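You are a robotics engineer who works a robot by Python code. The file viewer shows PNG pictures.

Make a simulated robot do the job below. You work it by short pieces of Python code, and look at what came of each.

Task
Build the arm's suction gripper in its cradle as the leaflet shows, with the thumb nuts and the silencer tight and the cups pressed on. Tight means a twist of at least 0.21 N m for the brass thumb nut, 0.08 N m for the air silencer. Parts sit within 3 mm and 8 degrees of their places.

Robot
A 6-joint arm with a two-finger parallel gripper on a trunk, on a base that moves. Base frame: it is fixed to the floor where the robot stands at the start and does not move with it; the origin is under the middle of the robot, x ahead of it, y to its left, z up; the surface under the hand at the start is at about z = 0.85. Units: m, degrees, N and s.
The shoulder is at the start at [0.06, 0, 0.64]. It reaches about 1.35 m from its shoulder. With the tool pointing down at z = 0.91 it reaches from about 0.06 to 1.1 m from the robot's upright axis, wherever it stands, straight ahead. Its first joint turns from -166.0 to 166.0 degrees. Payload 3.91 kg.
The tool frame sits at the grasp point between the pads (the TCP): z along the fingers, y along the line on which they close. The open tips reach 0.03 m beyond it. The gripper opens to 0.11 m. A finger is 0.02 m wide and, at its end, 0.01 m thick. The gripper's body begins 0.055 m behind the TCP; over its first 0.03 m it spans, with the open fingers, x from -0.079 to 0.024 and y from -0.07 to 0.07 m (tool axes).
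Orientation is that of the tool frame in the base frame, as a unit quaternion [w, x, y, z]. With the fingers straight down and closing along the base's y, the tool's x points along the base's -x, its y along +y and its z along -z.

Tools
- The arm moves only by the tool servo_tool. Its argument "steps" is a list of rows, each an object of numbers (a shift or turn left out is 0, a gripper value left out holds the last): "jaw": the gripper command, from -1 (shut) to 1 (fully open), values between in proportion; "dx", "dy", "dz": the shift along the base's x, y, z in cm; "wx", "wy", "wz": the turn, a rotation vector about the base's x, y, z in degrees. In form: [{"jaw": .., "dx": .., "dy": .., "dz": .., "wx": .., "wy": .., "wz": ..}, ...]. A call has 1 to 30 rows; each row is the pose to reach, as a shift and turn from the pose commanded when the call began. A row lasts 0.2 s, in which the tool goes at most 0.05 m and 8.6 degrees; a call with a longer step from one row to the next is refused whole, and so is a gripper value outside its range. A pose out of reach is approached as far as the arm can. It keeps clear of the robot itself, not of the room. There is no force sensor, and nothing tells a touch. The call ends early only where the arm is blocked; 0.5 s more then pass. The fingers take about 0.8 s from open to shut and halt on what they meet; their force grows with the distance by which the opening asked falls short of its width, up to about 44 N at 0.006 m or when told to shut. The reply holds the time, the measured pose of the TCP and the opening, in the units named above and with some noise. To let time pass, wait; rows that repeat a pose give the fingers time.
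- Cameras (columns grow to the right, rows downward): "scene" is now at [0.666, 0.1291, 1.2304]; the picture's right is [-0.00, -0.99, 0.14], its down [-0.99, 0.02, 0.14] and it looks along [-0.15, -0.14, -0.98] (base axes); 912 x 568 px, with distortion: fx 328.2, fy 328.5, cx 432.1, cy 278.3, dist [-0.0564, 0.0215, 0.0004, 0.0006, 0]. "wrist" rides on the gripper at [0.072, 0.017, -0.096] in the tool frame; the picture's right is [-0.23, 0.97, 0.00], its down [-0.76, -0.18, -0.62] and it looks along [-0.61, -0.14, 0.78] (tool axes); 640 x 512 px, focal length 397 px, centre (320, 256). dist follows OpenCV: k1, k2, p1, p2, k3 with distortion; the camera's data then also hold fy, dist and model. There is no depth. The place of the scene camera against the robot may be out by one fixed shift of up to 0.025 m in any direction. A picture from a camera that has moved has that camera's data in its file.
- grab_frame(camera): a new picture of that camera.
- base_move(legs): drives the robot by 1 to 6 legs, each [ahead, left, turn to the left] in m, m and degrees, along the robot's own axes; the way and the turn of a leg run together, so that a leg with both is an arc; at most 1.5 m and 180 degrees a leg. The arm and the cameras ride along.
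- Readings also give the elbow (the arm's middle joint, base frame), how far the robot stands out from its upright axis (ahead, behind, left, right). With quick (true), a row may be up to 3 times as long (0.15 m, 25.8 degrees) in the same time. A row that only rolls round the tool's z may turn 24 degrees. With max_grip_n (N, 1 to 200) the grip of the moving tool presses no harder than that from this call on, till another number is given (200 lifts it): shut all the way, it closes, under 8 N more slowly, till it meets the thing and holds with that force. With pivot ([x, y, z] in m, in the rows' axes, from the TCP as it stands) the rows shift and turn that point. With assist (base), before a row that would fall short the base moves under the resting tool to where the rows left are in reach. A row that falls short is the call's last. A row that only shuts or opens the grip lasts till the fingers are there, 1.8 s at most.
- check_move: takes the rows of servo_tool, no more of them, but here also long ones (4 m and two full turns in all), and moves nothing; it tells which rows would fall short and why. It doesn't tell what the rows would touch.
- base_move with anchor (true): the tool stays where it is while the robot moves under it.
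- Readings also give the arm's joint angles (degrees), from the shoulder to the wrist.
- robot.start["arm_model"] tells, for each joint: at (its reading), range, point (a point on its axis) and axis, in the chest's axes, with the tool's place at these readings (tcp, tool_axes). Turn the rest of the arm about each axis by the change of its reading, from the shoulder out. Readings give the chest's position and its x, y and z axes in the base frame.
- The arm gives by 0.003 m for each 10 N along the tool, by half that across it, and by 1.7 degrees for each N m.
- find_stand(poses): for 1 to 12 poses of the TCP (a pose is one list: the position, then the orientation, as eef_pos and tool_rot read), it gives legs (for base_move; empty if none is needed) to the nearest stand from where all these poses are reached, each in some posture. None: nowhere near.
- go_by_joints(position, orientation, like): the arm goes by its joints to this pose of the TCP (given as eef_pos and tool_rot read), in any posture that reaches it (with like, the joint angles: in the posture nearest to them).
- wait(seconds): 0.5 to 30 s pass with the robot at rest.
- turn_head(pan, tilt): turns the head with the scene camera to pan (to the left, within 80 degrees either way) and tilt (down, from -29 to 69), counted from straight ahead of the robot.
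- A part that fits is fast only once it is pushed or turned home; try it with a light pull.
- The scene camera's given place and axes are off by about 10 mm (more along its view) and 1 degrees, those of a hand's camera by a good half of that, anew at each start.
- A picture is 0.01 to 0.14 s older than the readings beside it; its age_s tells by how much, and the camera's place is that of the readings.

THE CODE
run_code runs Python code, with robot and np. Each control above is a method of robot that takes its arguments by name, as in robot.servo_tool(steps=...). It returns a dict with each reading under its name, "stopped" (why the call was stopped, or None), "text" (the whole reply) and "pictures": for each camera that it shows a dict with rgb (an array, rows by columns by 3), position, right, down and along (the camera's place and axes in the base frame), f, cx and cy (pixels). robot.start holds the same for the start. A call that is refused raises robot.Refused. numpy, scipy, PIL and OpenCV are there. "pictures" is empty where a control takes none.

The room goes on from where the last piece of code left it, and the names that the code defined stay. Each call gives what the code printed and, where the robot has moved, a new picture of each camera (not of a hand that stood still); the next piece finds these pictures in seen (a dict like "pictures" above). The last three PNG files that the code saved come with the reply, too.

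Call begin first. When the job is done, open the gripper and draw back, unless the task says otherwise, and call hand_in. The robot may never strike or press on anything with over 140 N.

Request:
begin()

```text
The code runs in /workdir/runs/start0.
time_s: 0.0
eef_pos: [0.575, 0.1474, 1.2314]
tool_rot: [0.0, -0.001, 1.0, 0.0]
width: 0.1102
joint angles: [-16.0, -2.3, 0.0, 75.3, 0.0, 106.9, 16.0]
elbow: [0.0846, 0.0067, 1.2351]
robot x, y, heading: [-0.001, -0.0005, 0.1]
stands out: [0.697, 0.305, 0.305, 0.305]
chest position: [0.0618, 0.0007, 0.639]
chest axes: [[1.0, 0.0, -0.0026], [0.0, 1.0, -0.0005], [0.0026, 0.0005, 1.0]]
head pan, tilt: [-7.8, 8.4]
at 0 s; pictures: scene, wrist
```

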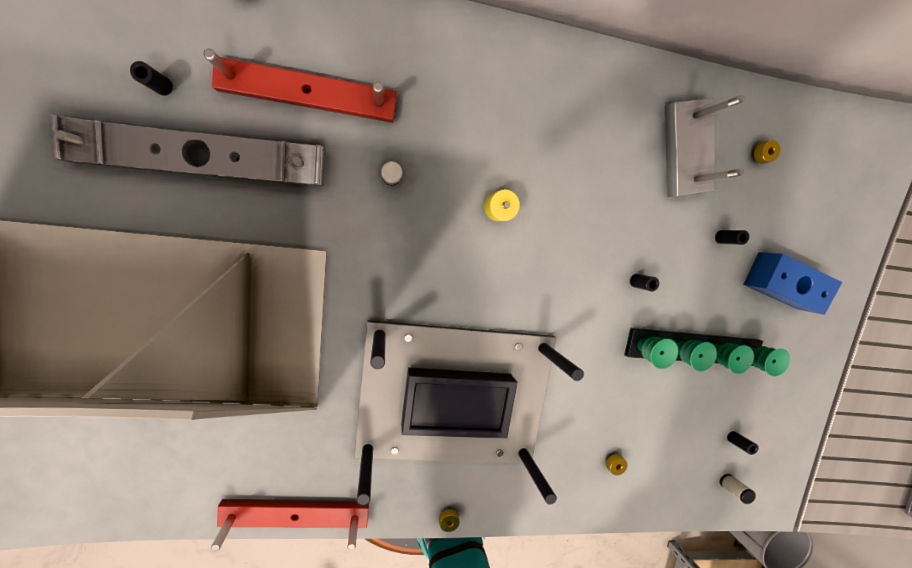

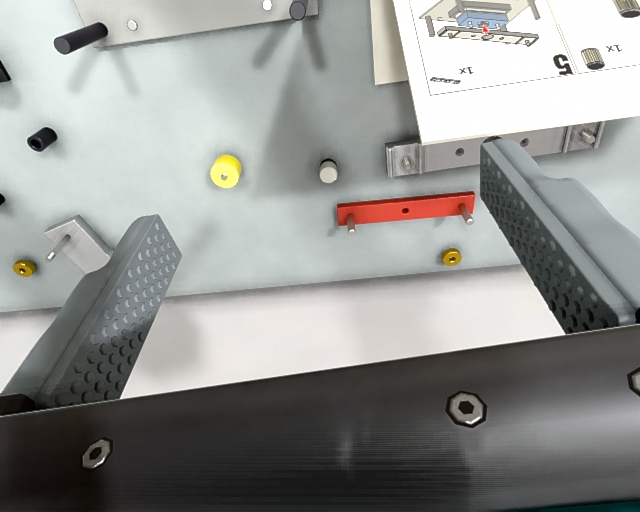

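```python
import json
from PIL import Image
s=robot.start
for k,v in s.items():
    if k!='pictures': print(k, v)
for c,p in s['pictures'].items():
    print(c,{k:(v if k!='rgb' else v.shape) for k,v in p.items()})
Image.fromarray(s['pictures']['scene']['rgb']).resize((1824,1136),Image.LANCZOS).save('s.png')
Image.fromarray(s['pictures']['wrist']['rgb']).resize((1280,1024),Image.LANCZOS).save('w.png')
print([m for m in dir(robot) if not m.startswith('_')])
```

```text
stopped None
text time_s: 0.0
eef_pos: [0.575, 0.1474, 1.2314]
tool_rot: [0.0, -0.001, 1.0, 0.0]
width: 0.1102
joint angles: [-16.0, -2.3, 0.0, 75.3, 0.0, 106.9, 16.0]
elbow: [0.0846, 0.0067, 1.2351]
robot x, y, heading: [-0.001, -0.0005, 0.1]
stands out: [0.697, 0.305, 0.305, 0.305]
chest position: [0.0618, 0.0007, 0.639]
chest axes: [[1.0, 0.0, -0.0026], [0.0, 1.0, -0.0005], [0.0026, 0.0005, 1.0]]
head pan, tilt: [-7.8, 8.4]
time_s 0.0
eef_pos [0.575, 0.1474, 1.2314]
tool_rot [0.0, -0.001, 1.0, 0.0]
width 0.1102
joint angles [-16.0, -2.3, 0.0, 75.3, 0.0, 106.9, 16.0]
elbow [0.0846, 0.0067, 1.2351]
robot x, y, heading [-0.001, -0.0005, 0.1]
stands out [0.697, 0.305, 0.305, 0.305]
chest position [0.0618, 0.0007, 0.639]
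chest axes [[1.0, 0.0, -0.0026], [0.0, 1.0, -0.0005], [0.0026, 0.0005, 1.0]]
head pan, tilt [-7.8, 8.4]
arm_model {'at': [-15.98, -2.29, 0.0, 75.26, -0.02, 106.93, 16.01], 'range': [[-164.0, 164.0], [-84.0, 118.0], [0.0, 0.0], [2.0, 147.0], [-164.0, 164.0], [-115.0, 115.0], [-172.0, 172.0]], 'point': [[-0.0013, -0.0002, -0.1493], [-0.0017, -0.0003, 0.0007], [-0.009, -0.0024, 0.1784], [0.0184, 0.0056, 0.5949], [0.1661, 0.0479, 0.6908], [0.5078, 0.1459, 0.8008], [0.5081, 0.1459, 0.7308]], 'axis': [[0.0026, 0.0005, -1.0], [-0.2754, 0.9613, -0.0003], [0.0, 0.0, 0.0], [-0.2754, 0.9613, -0.0003], [0.9184, 0.2632, 0.2954], [-0.2753, 0.9614, -0.0006], [0.0045, 0.0006, -1.0]], 'slides': [False, False, False, False, False, False, False], 'tcp': [0.5087, 0.146, 0.5958], 'tool_axes': [[-1.0, 0.0005, -0.0045], [0.0005, 1.0, 0.0006], [0.0045, 0.0006, -1.0]]}
scene {'position': array([0.666 , 0.1291, 1.2304]), 'right': array([-4.000e-04, -9.906e-01,  1.366e-01]), 'down': array([-0.9892,  0.0204,  0.1448]), 'along': array([-0.1463, -0.1351, -0.98  ]), 'f': 328.2, 'cx': 432.1, 'cy': 278.3, 'fy': 328.5, 'dist': array([-0.0564,  0.0215,  0.0004,  0.0006,  0.    ]), 'model': 'radial', 'age_s': 0.052, 'rgb': (568, 912, 3)}
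wrist {'position': array([0.5029, 0.1644, 1.3268]), 'right': array([ 2.283e-01,  9.736e-01, -1.000e-04]), 'down': array([ 0.7611, -0.1784,  0.6236]), 'along': array([ 0.6071, -0.1425, -0.7818]), 'f': 397.3, 'cx': 320.0, 'cy': 256.0, 'age_s': 0.028, 'rgb': (512, 640, 3)}
['Refused', 'start']
at 0 s; pictures: s.png, w.png
```

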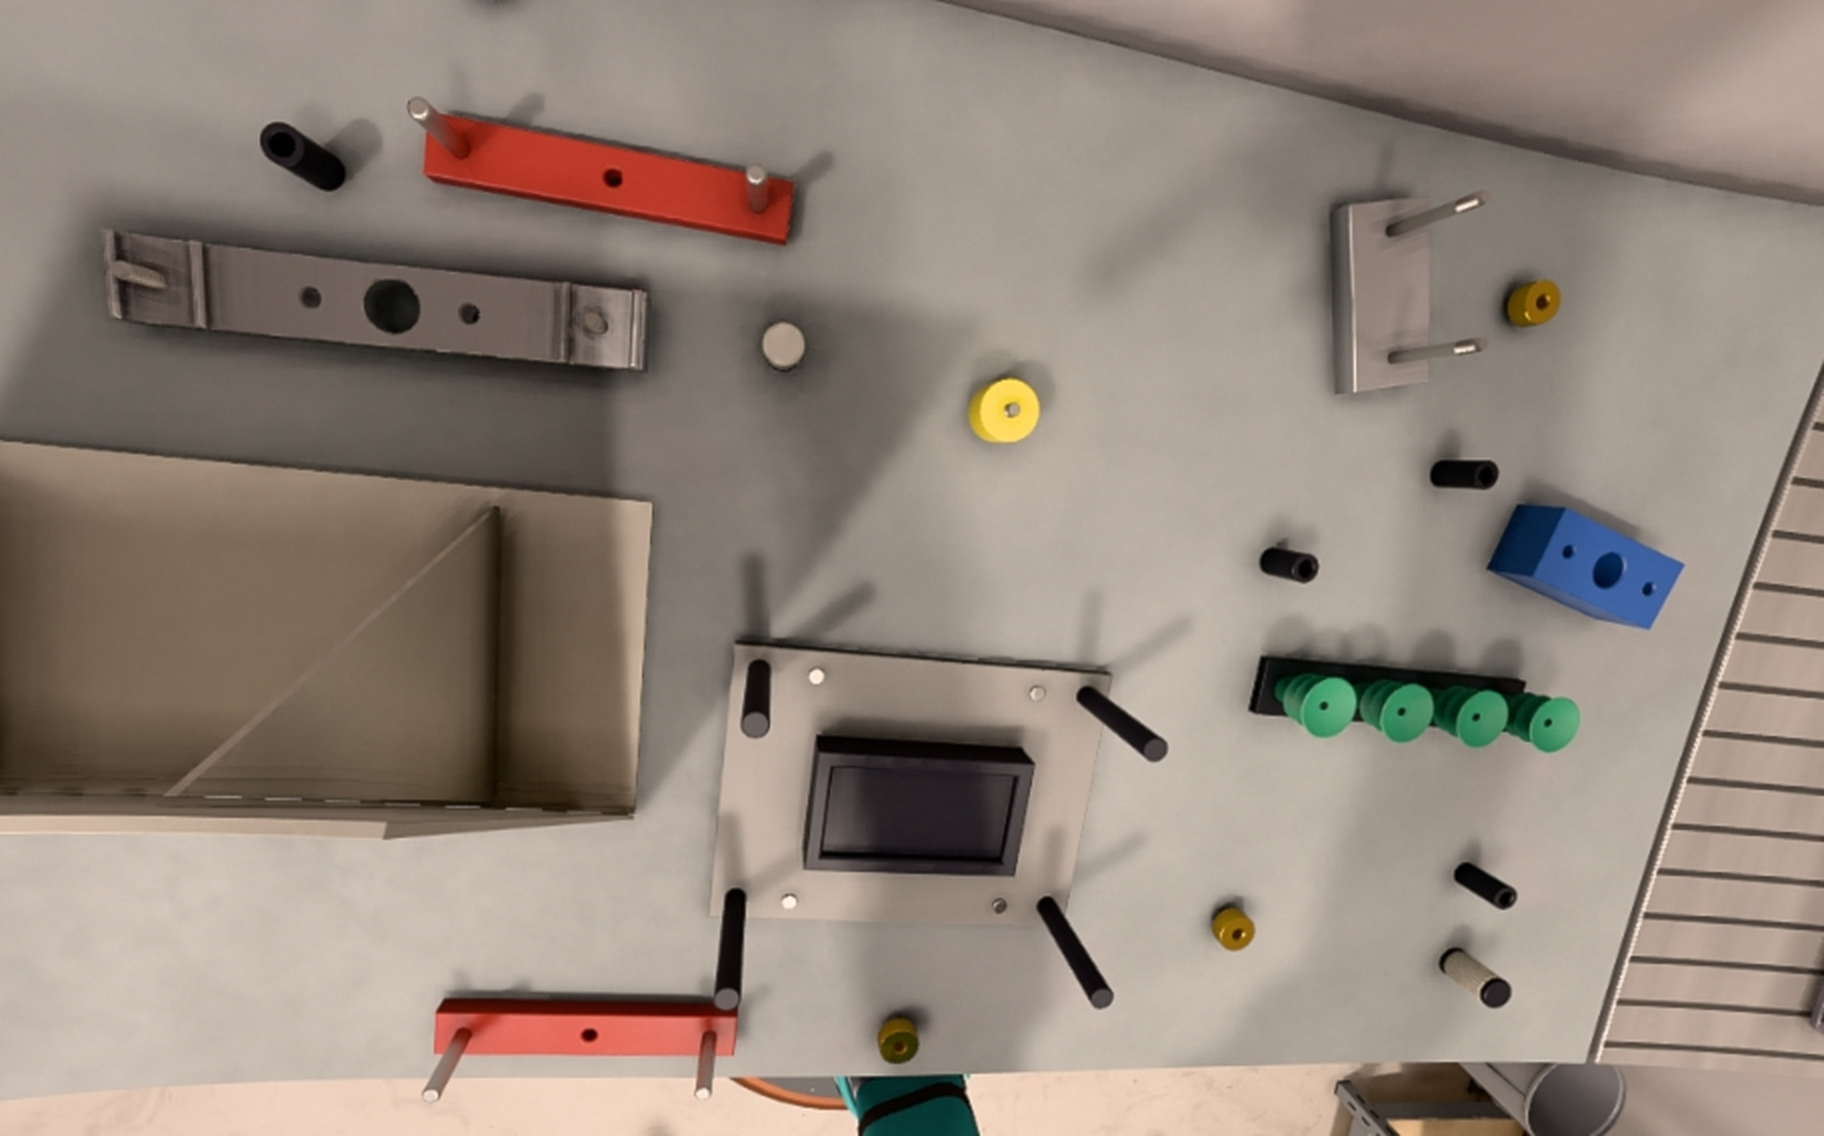

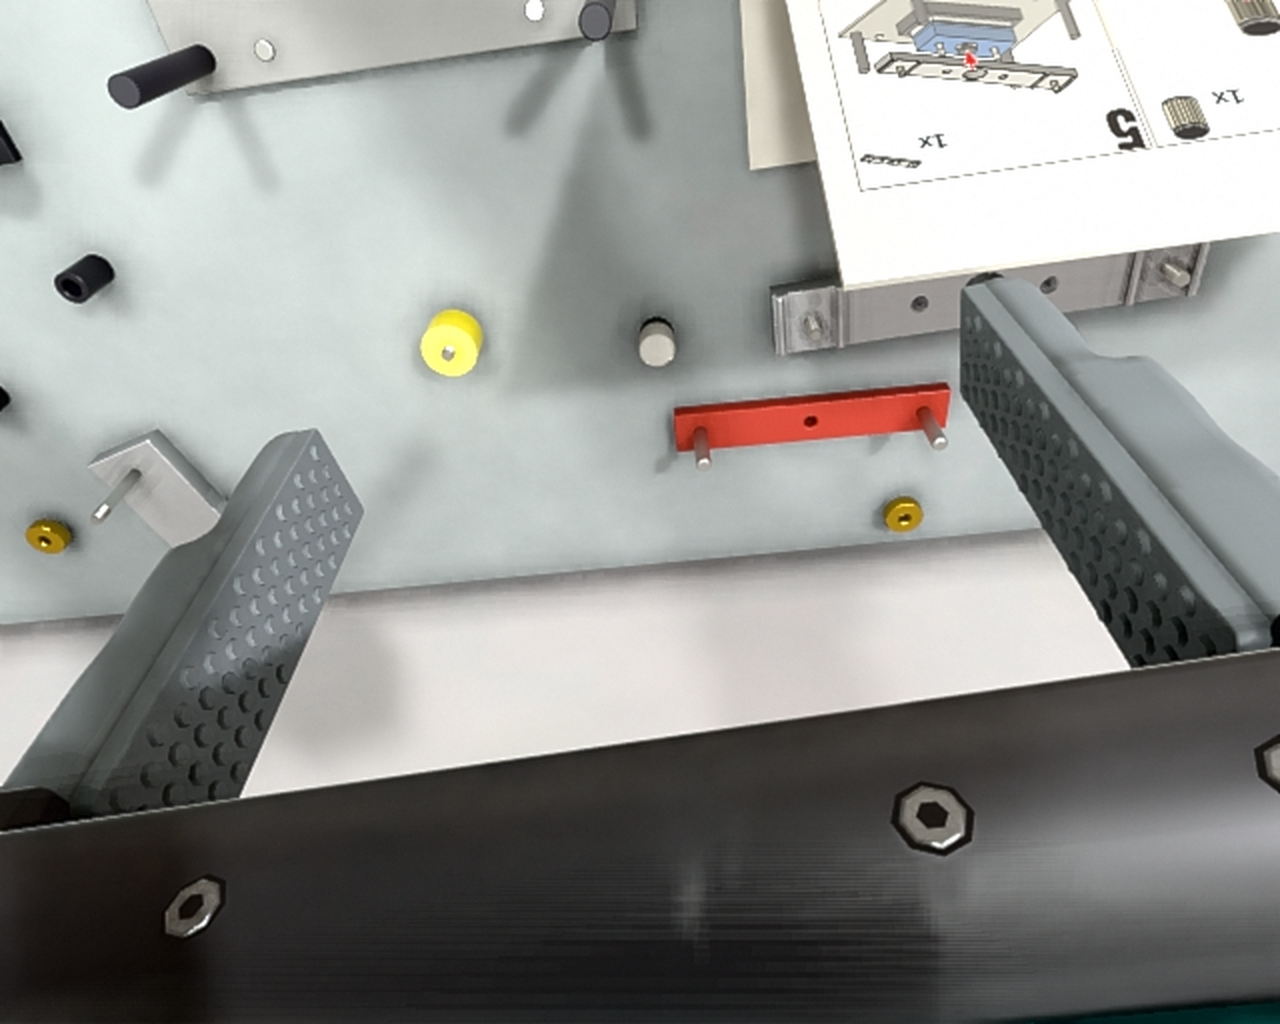

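```python
import cv2
from scipy.spatial.transform import Rotation as Rot
np.set_printoptions(precision=4,suppress=True,linewidth=150)
def q2R(q): return Rot.from_quat([q[1],q[2],q[3],q[0]])
def R2q(R):
    q=R.as_quat(); return [float(q[3]),float(q[0]),float(q[1]),float(q[2])]
RD=Rot.from_matrix(np.diag([-1.,1,-1]))
def down(yaw=0): return Rot.from_euler('z',yaw,degrees=True)*RD
ST={'p':np.array(s['eef_pos']),'R':q2R(s['tool_rot']),'last':s}
def show(r):
    print('t',r['time_s'],'pos',r['eef_pos'],'rot',r['tool_rot'],'w',r['width'],'J',r['joint angles'],'stopped',r['stopped'])
def rows_to(p,R,p0,R0,step=0.04,astep=7.5,jaw=None):
    dp=np.array(p)-p0; rv=(R*R0.inv()).as_rotvec(degrees=True)
    n=max(1,int(np.ceil(max(np.linalg.norm(dp)/step,np.linalg.norm(rv)/astep))))
    rows=[]
    for i in range(1,n+1):
        a=i/n
        d=dict(dx=dp[0]*a*100,dy=dp[1]*a*100,dz=dp[2]*a*100,wx=rv[0]*a,wy=rv[1]*a,wz=rv[2]*a)
        d={k:float(v) for k,v in d.items()}
        if jaw is not None: d['jaw']=float(jaw)
        rows.append(d)
    return rows
Rv=Rot.from_euler('y',-45,degrees=True)*RD
rows=rows_to([0.36,0.30,1.25],RD,ST['p'],ST['R'])
print(robot.check_move(steps=rows)['text'])
```

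```text
every row is in reach
at 0 s; pictures: scene, wrist
```

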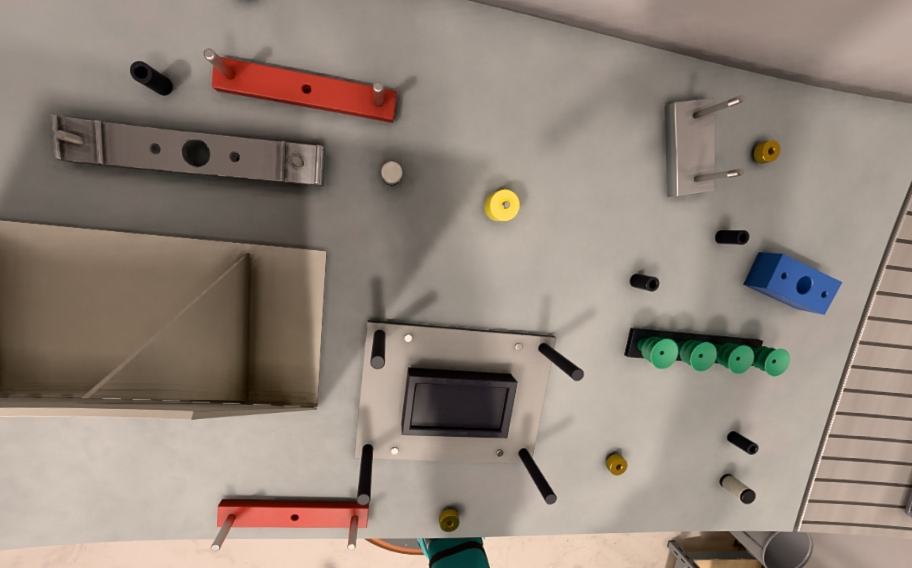

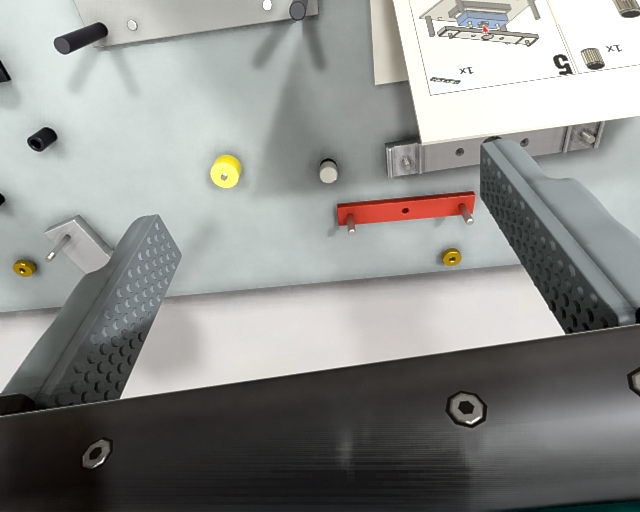

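```python
LOG=[]
def upd(r):
    ST['last']=r
    LOG.append(r)
    return r
def meas(r=None):
    r=r or ST['last']
    return np.array(r['eef_pos']),q2R(r['tool_rot'])
def servo(rows,verbose=True,**kw):
    r=robot.servo_tool(steps=rows,**kw)
    upd(r)
    L=rows[-1]
    if r['stopped']:
        print('STOPPED:',r['stopped'])
        ST['p'],ST['R']=meas(r)
    else:
        ST['p']=ST['p']+np.array([L.get('dx',0),L.get('dy',0),L.get('dz',0)])/100
        ST['R']=Rot.from_rotvec([L.get('wx',0),L.get('wy',0),L.get('wz',0)],degrees=True)*ST['R']
    if verbose: show(r)
    return r
def move(p=None,R=None,step=0.035,astep=7.0,jaw=None,verbose=True,hold=0,**kw):
    p=ST['p'].copy() if p is None else np.array(p,float)
    R=ST['R'] if R is None else R
    while True:
        rows=rows_to(p,R,ST['p'],ST['R'],step,astep,jaw)
        rows=rows+[rows[-1]]*hold
        last=len(rows)<=30
        r=servo(rows[:30],verbose=verbose and last,**kw)
        if last or r['stopped']: return r
def save(pic,name,scale=2,crop=None,rot=False):
    im=Image.fromarray(pic['rgb'] if isinstance(pic,dict) else pic)
    if crop: im=im.crop(crop)
    im=im.resize((int(im.width*scale),int(im.height*scale)),Image.LANCZOS)
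    if rot: im=im.rotate(180)
    im.save(name)
r=move([0.36,0.30,1.25],RD)
print(r['text'])
```

```text
t 2.9 pos [0.3589, 0.2992, 1.2515] rot [-0.001, -0.001, 1.0, -0.001] w 0.1102 J [-45.2, -12.0, 0.0, 82.3, 0.0, 109.7, 45.2] stopped None
time_s: 2.9
eef_pos: [0.3589, 0.2992, 1.2515]
tool_rot: [-0.001, -0.001, 1.0, -0.001]
width: 0.1102
joint angles: [-45.2, -12.0, 0.0, 82.3, 0.0, 109.7, 45.2]
elbow: [0.0023, -0.0558, 1.2307]
joints allow a turn about the tool's z of: [100.0, -190.0]
robot x, y, heading: [-0.001, -0.0005, 0.1]
stands out: [0.48, 0.305, 0.369, 0.305]
chest position: [0.0608, 0.0006, 0.6388]
chest axes: [[1.0, 0.0, -0.0015], [0.0, 1.0, -0.0006], [0.0015, 0.0006, 1.0]]
head pan, tilt: [-7.8, 8.4]
at 3 s; pictures: scene, wrist
```

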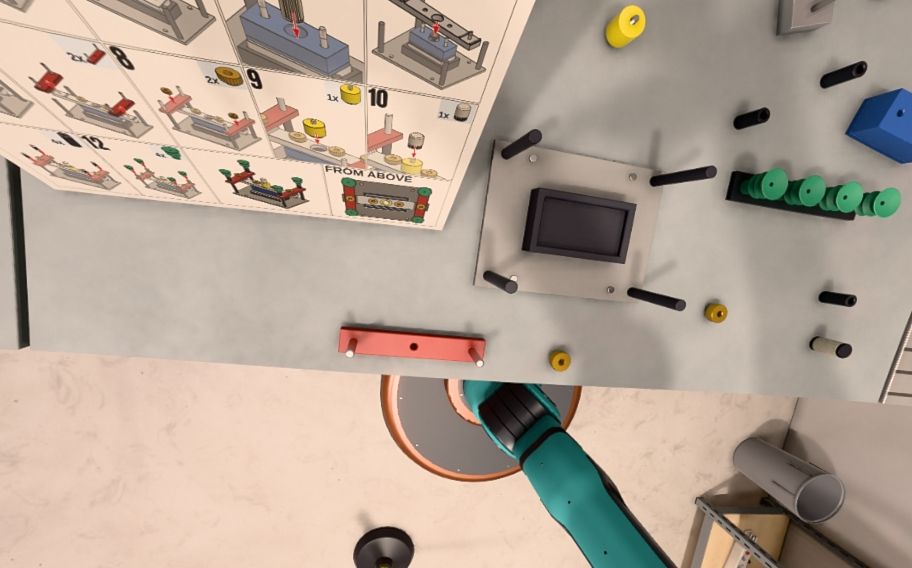

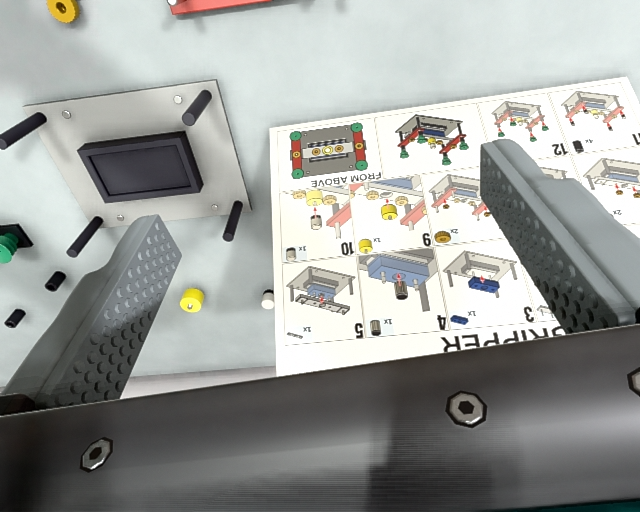

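```python
def camrel(pic,r):
    p,R=meas(r)
    return R.inv().apply(pic['position']-p),R.inv().apply(pic['right']),R.inv().apply(pic['down']),R.inv().apply(pic['along'])
for rr in (s,r):
    for c in ('scene','wrist'):
        if c in rr['pictures']:
            print(c,rr['pictures'][c]['position'],rr['pictures'][c]['along'],rr['pictures'][c]['right'],camrel(rr['pictures'][c],rr))
print(seen.keys(), seen['scene']['position'])
save(seen['scene'],'s.png',3,crop=(0,0,560,260))
save(seen['wrist'],'w.png',3,crop=(250,60,640,390),rot=True)
```

```text
scene [0.666  0.1291 1.2304] [-0.1463 -0.1351 -0.98  ] [-0.0004 -0.9906  0.1366] (array([-0.091 , -0.0185,  0.001 ]), array([ 0.0024, -0.9906, -0.1366]), array([ 0.9892,  0.0224, -0.1448]), array([ 0.1466, -0.1348,  0.98  ]))
wrist [0.5029 0.1644 1.3268] [ 0.6071 -0.1425 -0.7818] [ 0.2283  0.9736 -0.0001] (array([ 0.0721,  0.0171, -0.0954]), array([-0.2302,  0.9731,  0.0001]), array([-0.7607, -0.1799, -0.6236]), array([-0.6068, -0.1437,  0.7818]))
dict_keys(['scene', 'wrist']) [0.4496 0.2813 1.2501]
at 3 s; pictures: s.png, w.png
```

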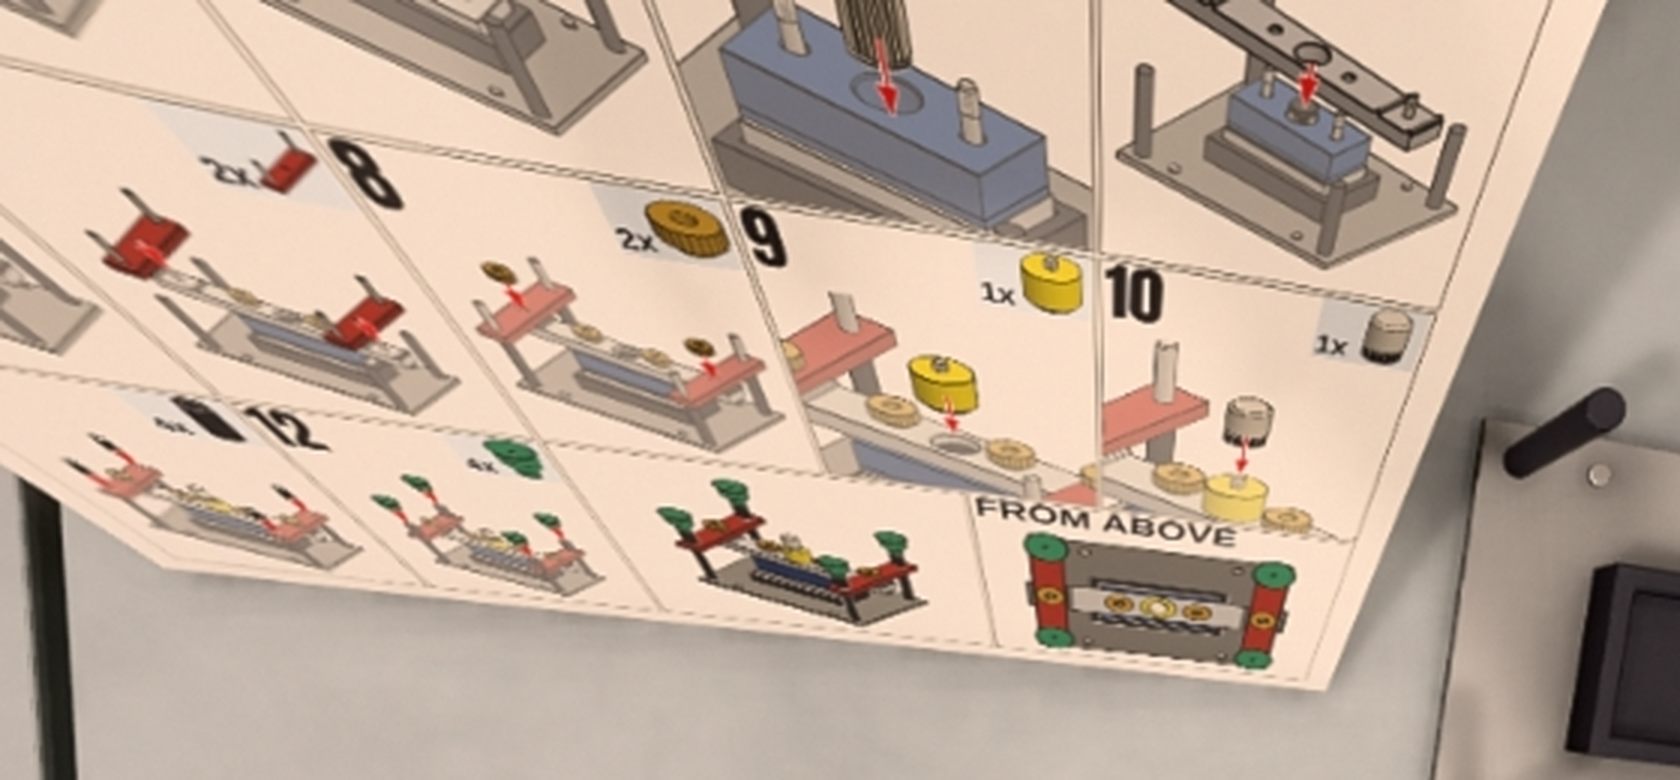

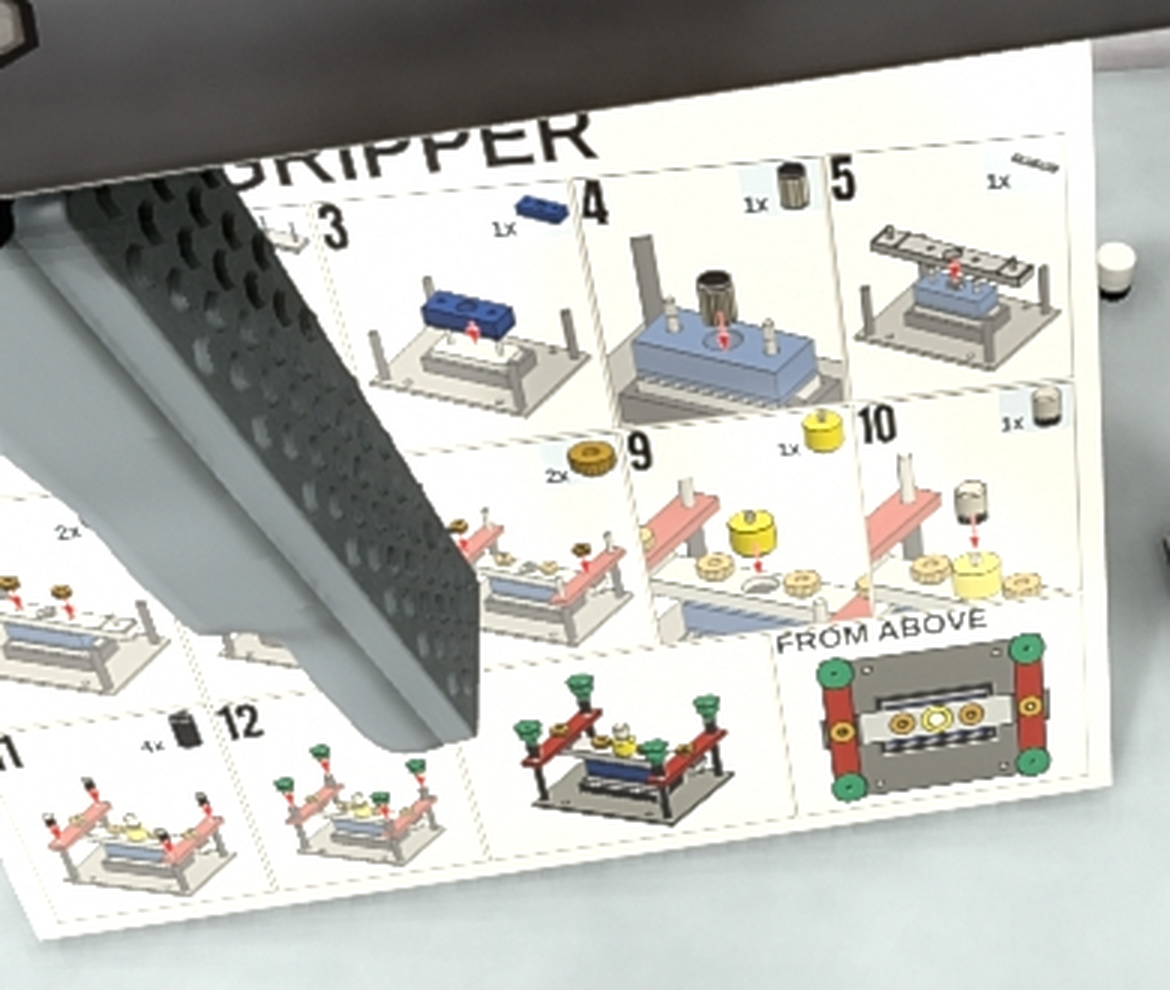

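```python
Rv=Rot.from_euler('y',-32,degrees=True)*RD
print(Rv.apply([0,0,1]))
rows=rows_to([0.30,0.43,1.06],Rv,ST['p'],ST['R'])
print(robot.check_move(steps=rows)['text'])
r=move([0.30,0.43,1.06],Rv)
r=robot.turn_head(pan=0,tilt=-29); upd(r); print(r['text'])
g=robot.grab_frame(camera='scene')
print(g.keys()); pic=g['pictures']['scene']
print(camrel(pic,r))
save(pic,'s.png',2)
```

```text
[ 0.5299  0.     -0.848 ]
every row is in reach
t 4.8 pos [0.2997, 0.4302, 1.06] rot [0.277, 0.003, 0.961, -0.003] w 0.1102 J [-73.4, -14.2, 0.0, 108.1, -31.6, 78.2, 78.1] stopped None
time_s: 6.2
eef_pos: [0.2998, 0.4301, 1.0603]
tool_rot: [0.276, 0.001, 0.961, -0.001]
width: 0.1102
joint angles: [-73.3, -14.3, 0.0, 108.0, -31.4, 78.2, 78.0]
elbow: [0.0325, -0.0979, 1.2263]
robot x, y, heading: [-0.001, -0.0005, 0.1]
stands out: [0.398, 0.305, 0.499, 0.305]
chest position: [0.0606, 0.0007, 0.6388]
chest axes: [[1.0, 0.0, -0.0013], [0.0, 1.0, -0.0008], [0.0013, 0.0008, 1.0]]
head pan, tilt: [-0.1, -28.7]
dict_keys(['stopped', 'text', 'taken', 'pictures'])
(array([-0.1693, -0.0014, -0.0291]), array([ 0.0021, -1.    , -0.0031]), array([0.8769, 0.0004, 0.4806]), array([-0.4807, -0.0037,  0.8769]))
at 6 s; pictures: scene, wrist, s.png
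```

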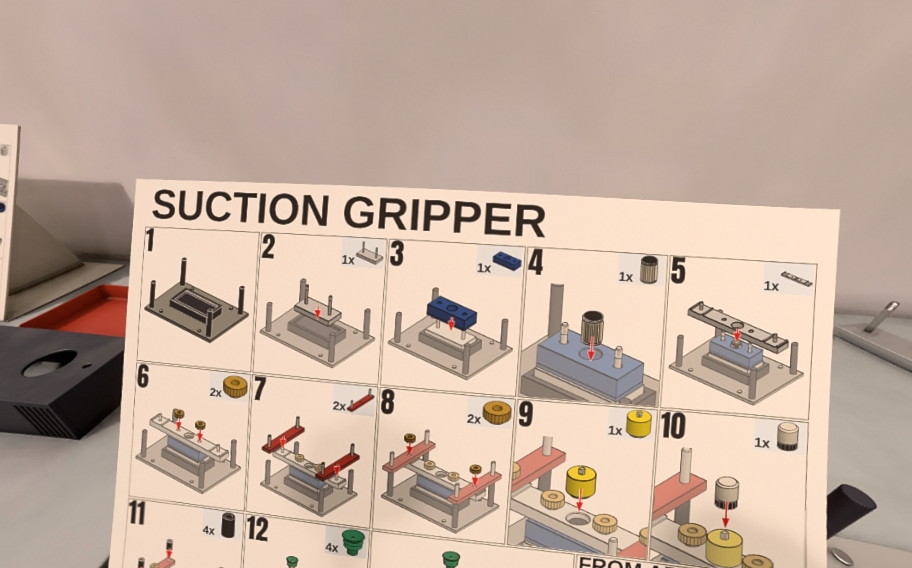

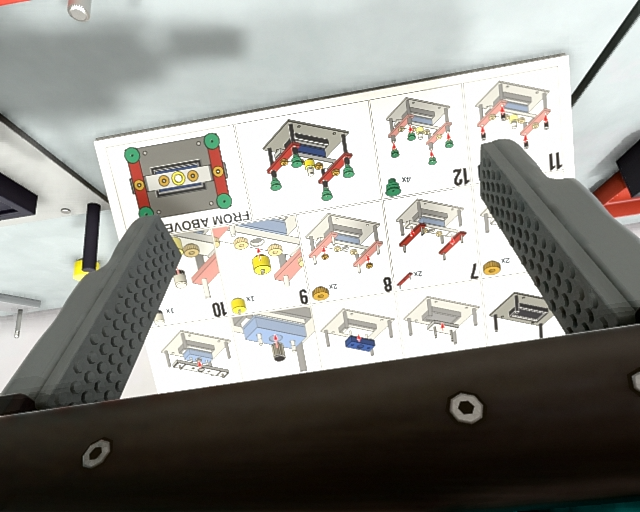

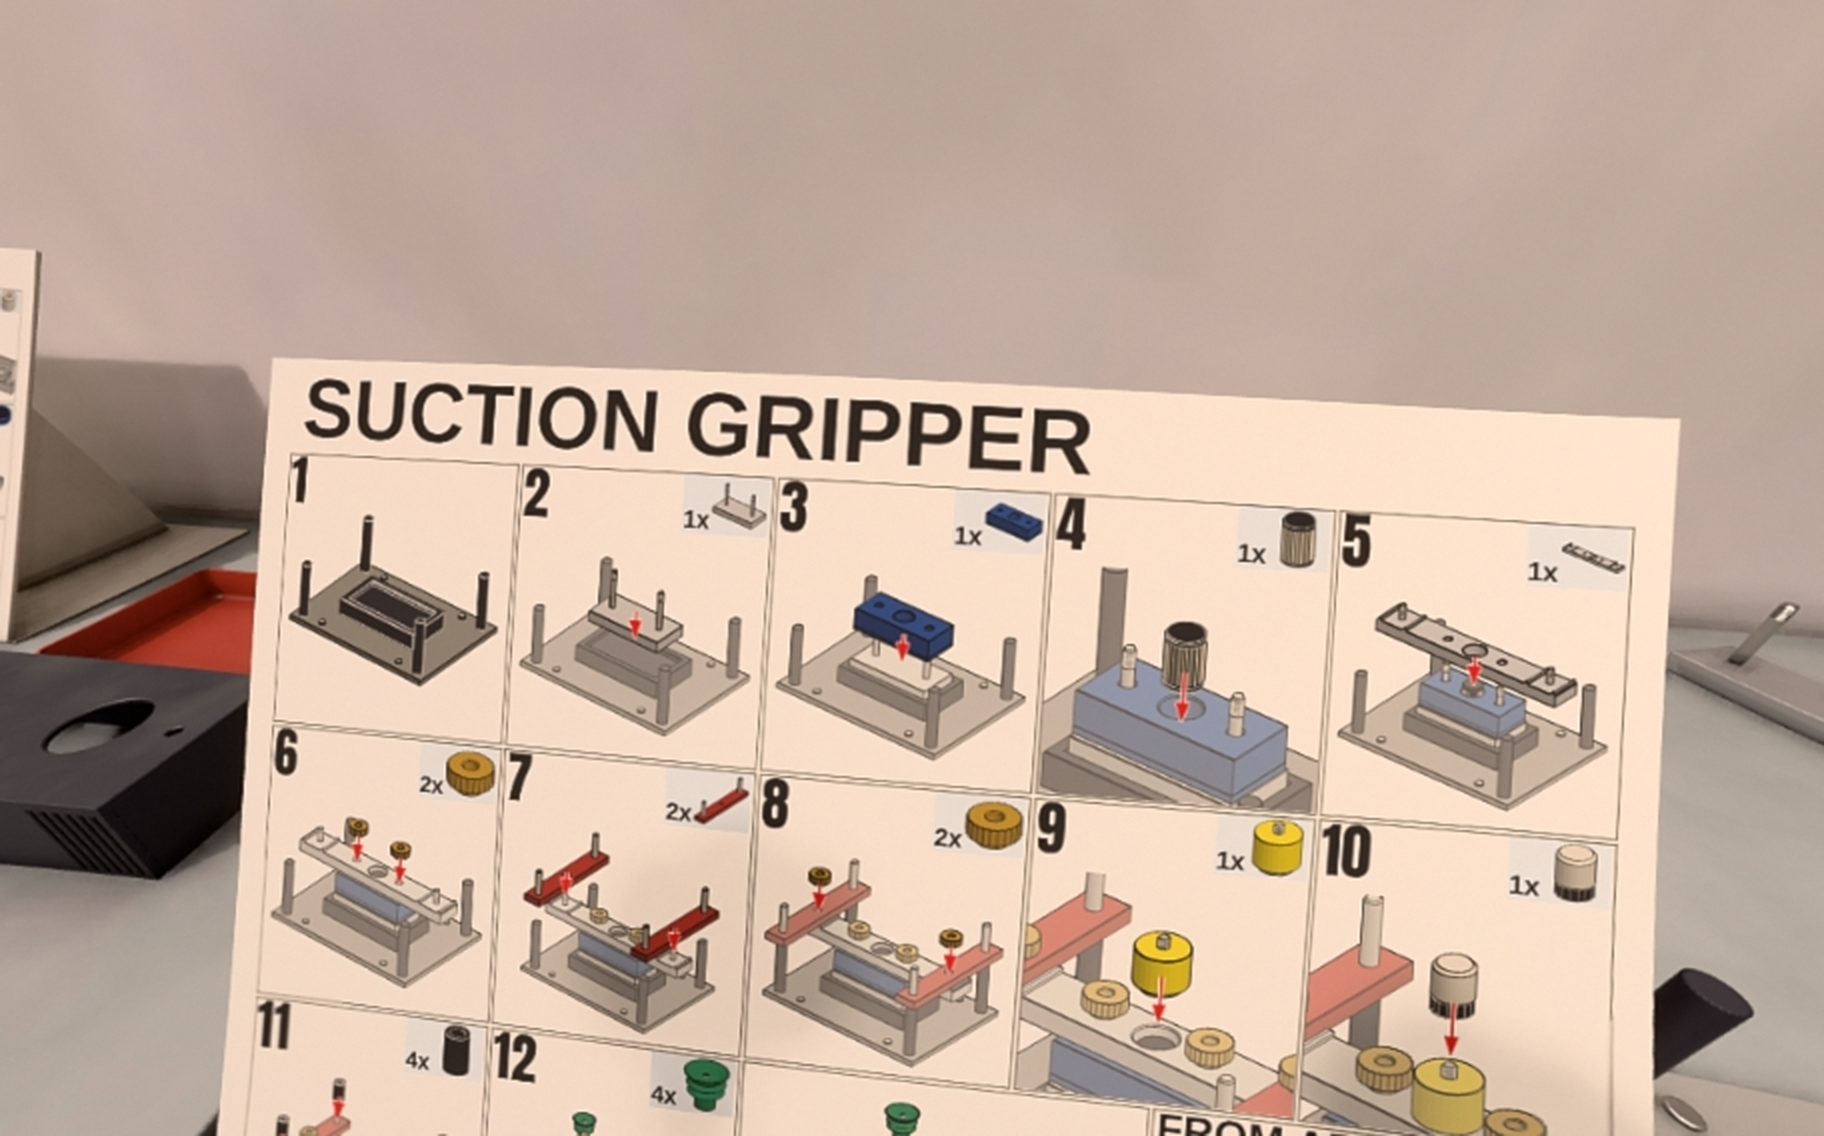

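```python
def grab(c='scene'):
    g=robot.grab_frame(camera=c); return g['pictures'][c]
def head(pan,tilt):
    r=robot.turn_head(pan=pan,tilt=tilt); upd(r); return r
r=move([0.335,0.33,0.99],Rv)
p1=grab(); save(p1,'a.png',2)
r=move([0.35,0.50,0.99],Rv)
p2=grab(); save(p2,'b.png',2)
```

```text
t 7.4 pos [0.3345, 0.3289, 0.9917] rot [0.275, 0.002, 0.961, -0.001] w 0.1102 J [-63.5, -22.1, 0.0, 121.1, -30.8, 68.6, 72.1] stopped None
t 9.0 pos [0.3491, 0.5001, 0.9905] rot [0.277, 0.002, 0.961, -0.002] w 0.1102 J [-70.4, -6.0, 0.0, 107.9, -32.4, 69.7, 79.9] stopped None
at 9 s; pictures: scene, wrist, a.png, b.png
```

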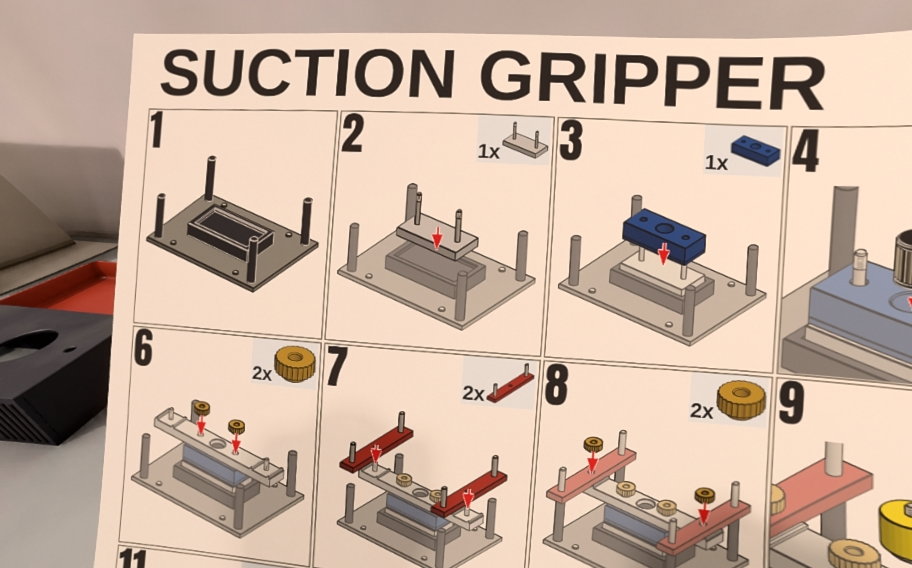

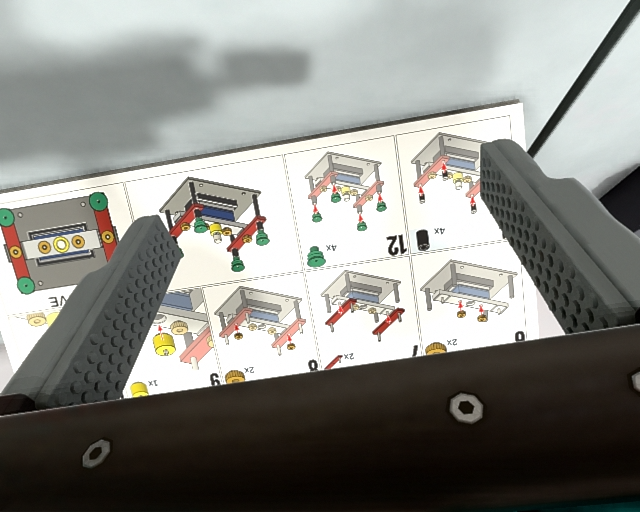

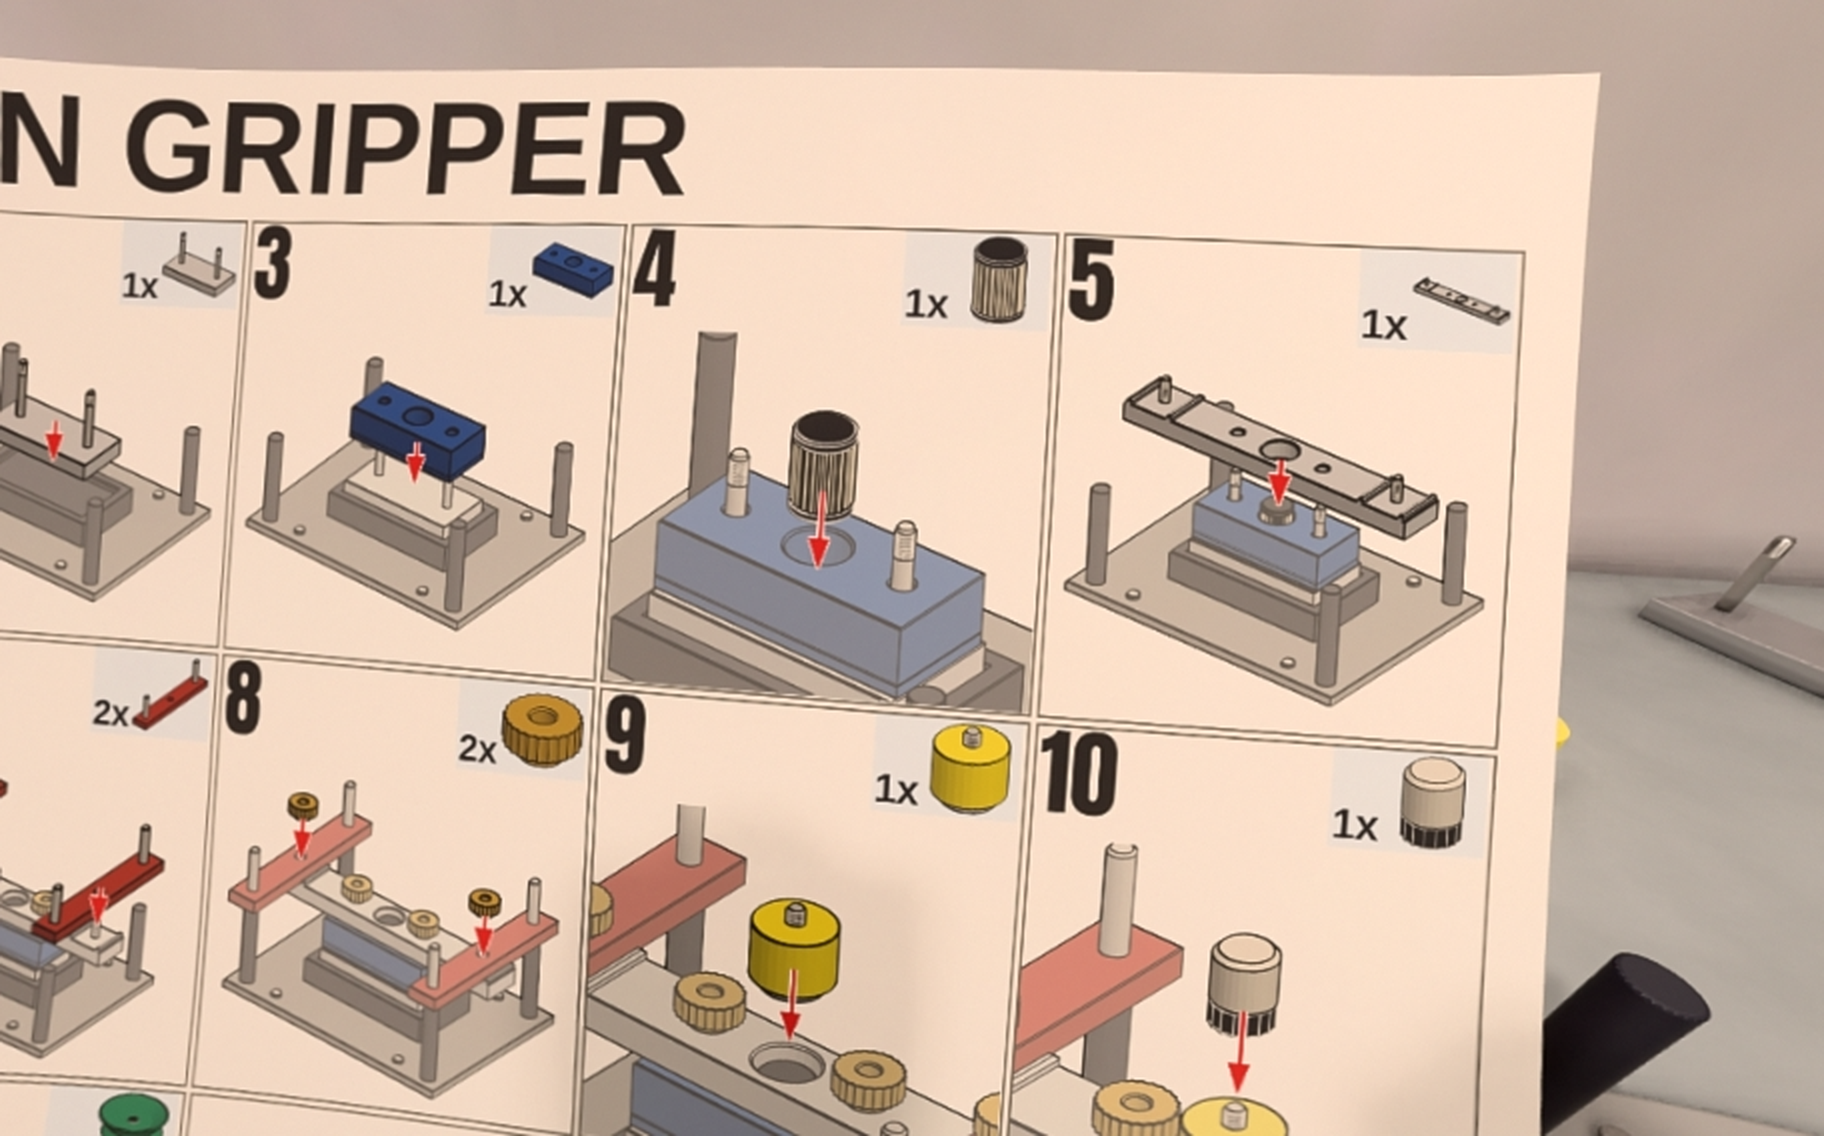

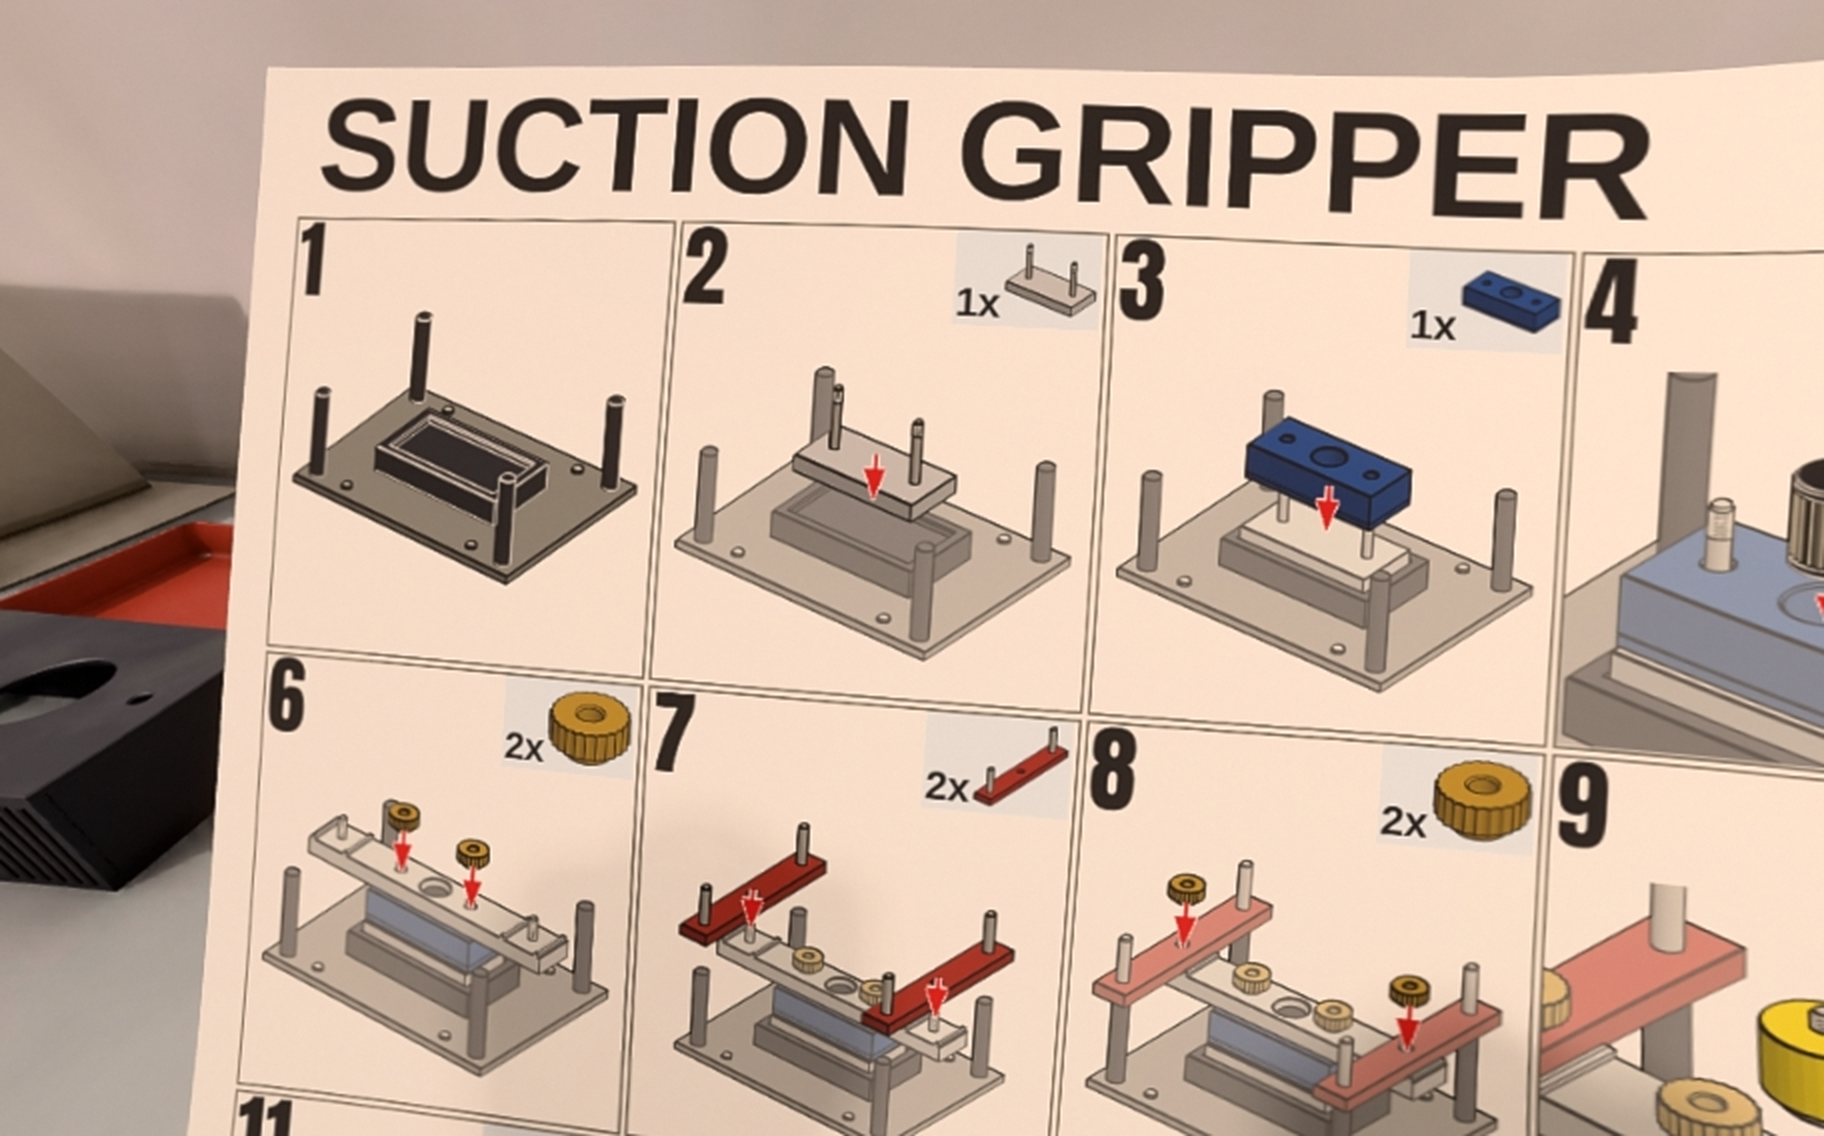

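```python
r=head(0,-8)
p1=grab(); save(p1,'a.png',2)
r=move([0.335,0.33,0.99],Rv)
p2=grab(); save(p2,'b.png',2)
print(camrel(p2,r))
```

```text
t 11.8 pos [0.3334, 0.3291, 0.9912] rot [0.275, 0.001, 0.961, 0.001] w 0.1102 J [-63.5, -22.2, 0.0, 121.2, -30.7, 68.4, 72.0] stopped None
(array([-0.1281, -0.0004, -0.0052]), array([ 0.0004, -1.    , -0.0022]), array([0.9899, 0.0002, 0.1418]), array([-0.1418, -0.0022,  0.99  ]))
at 12 s; pictures: scene, wrist, a.png, b.png
```

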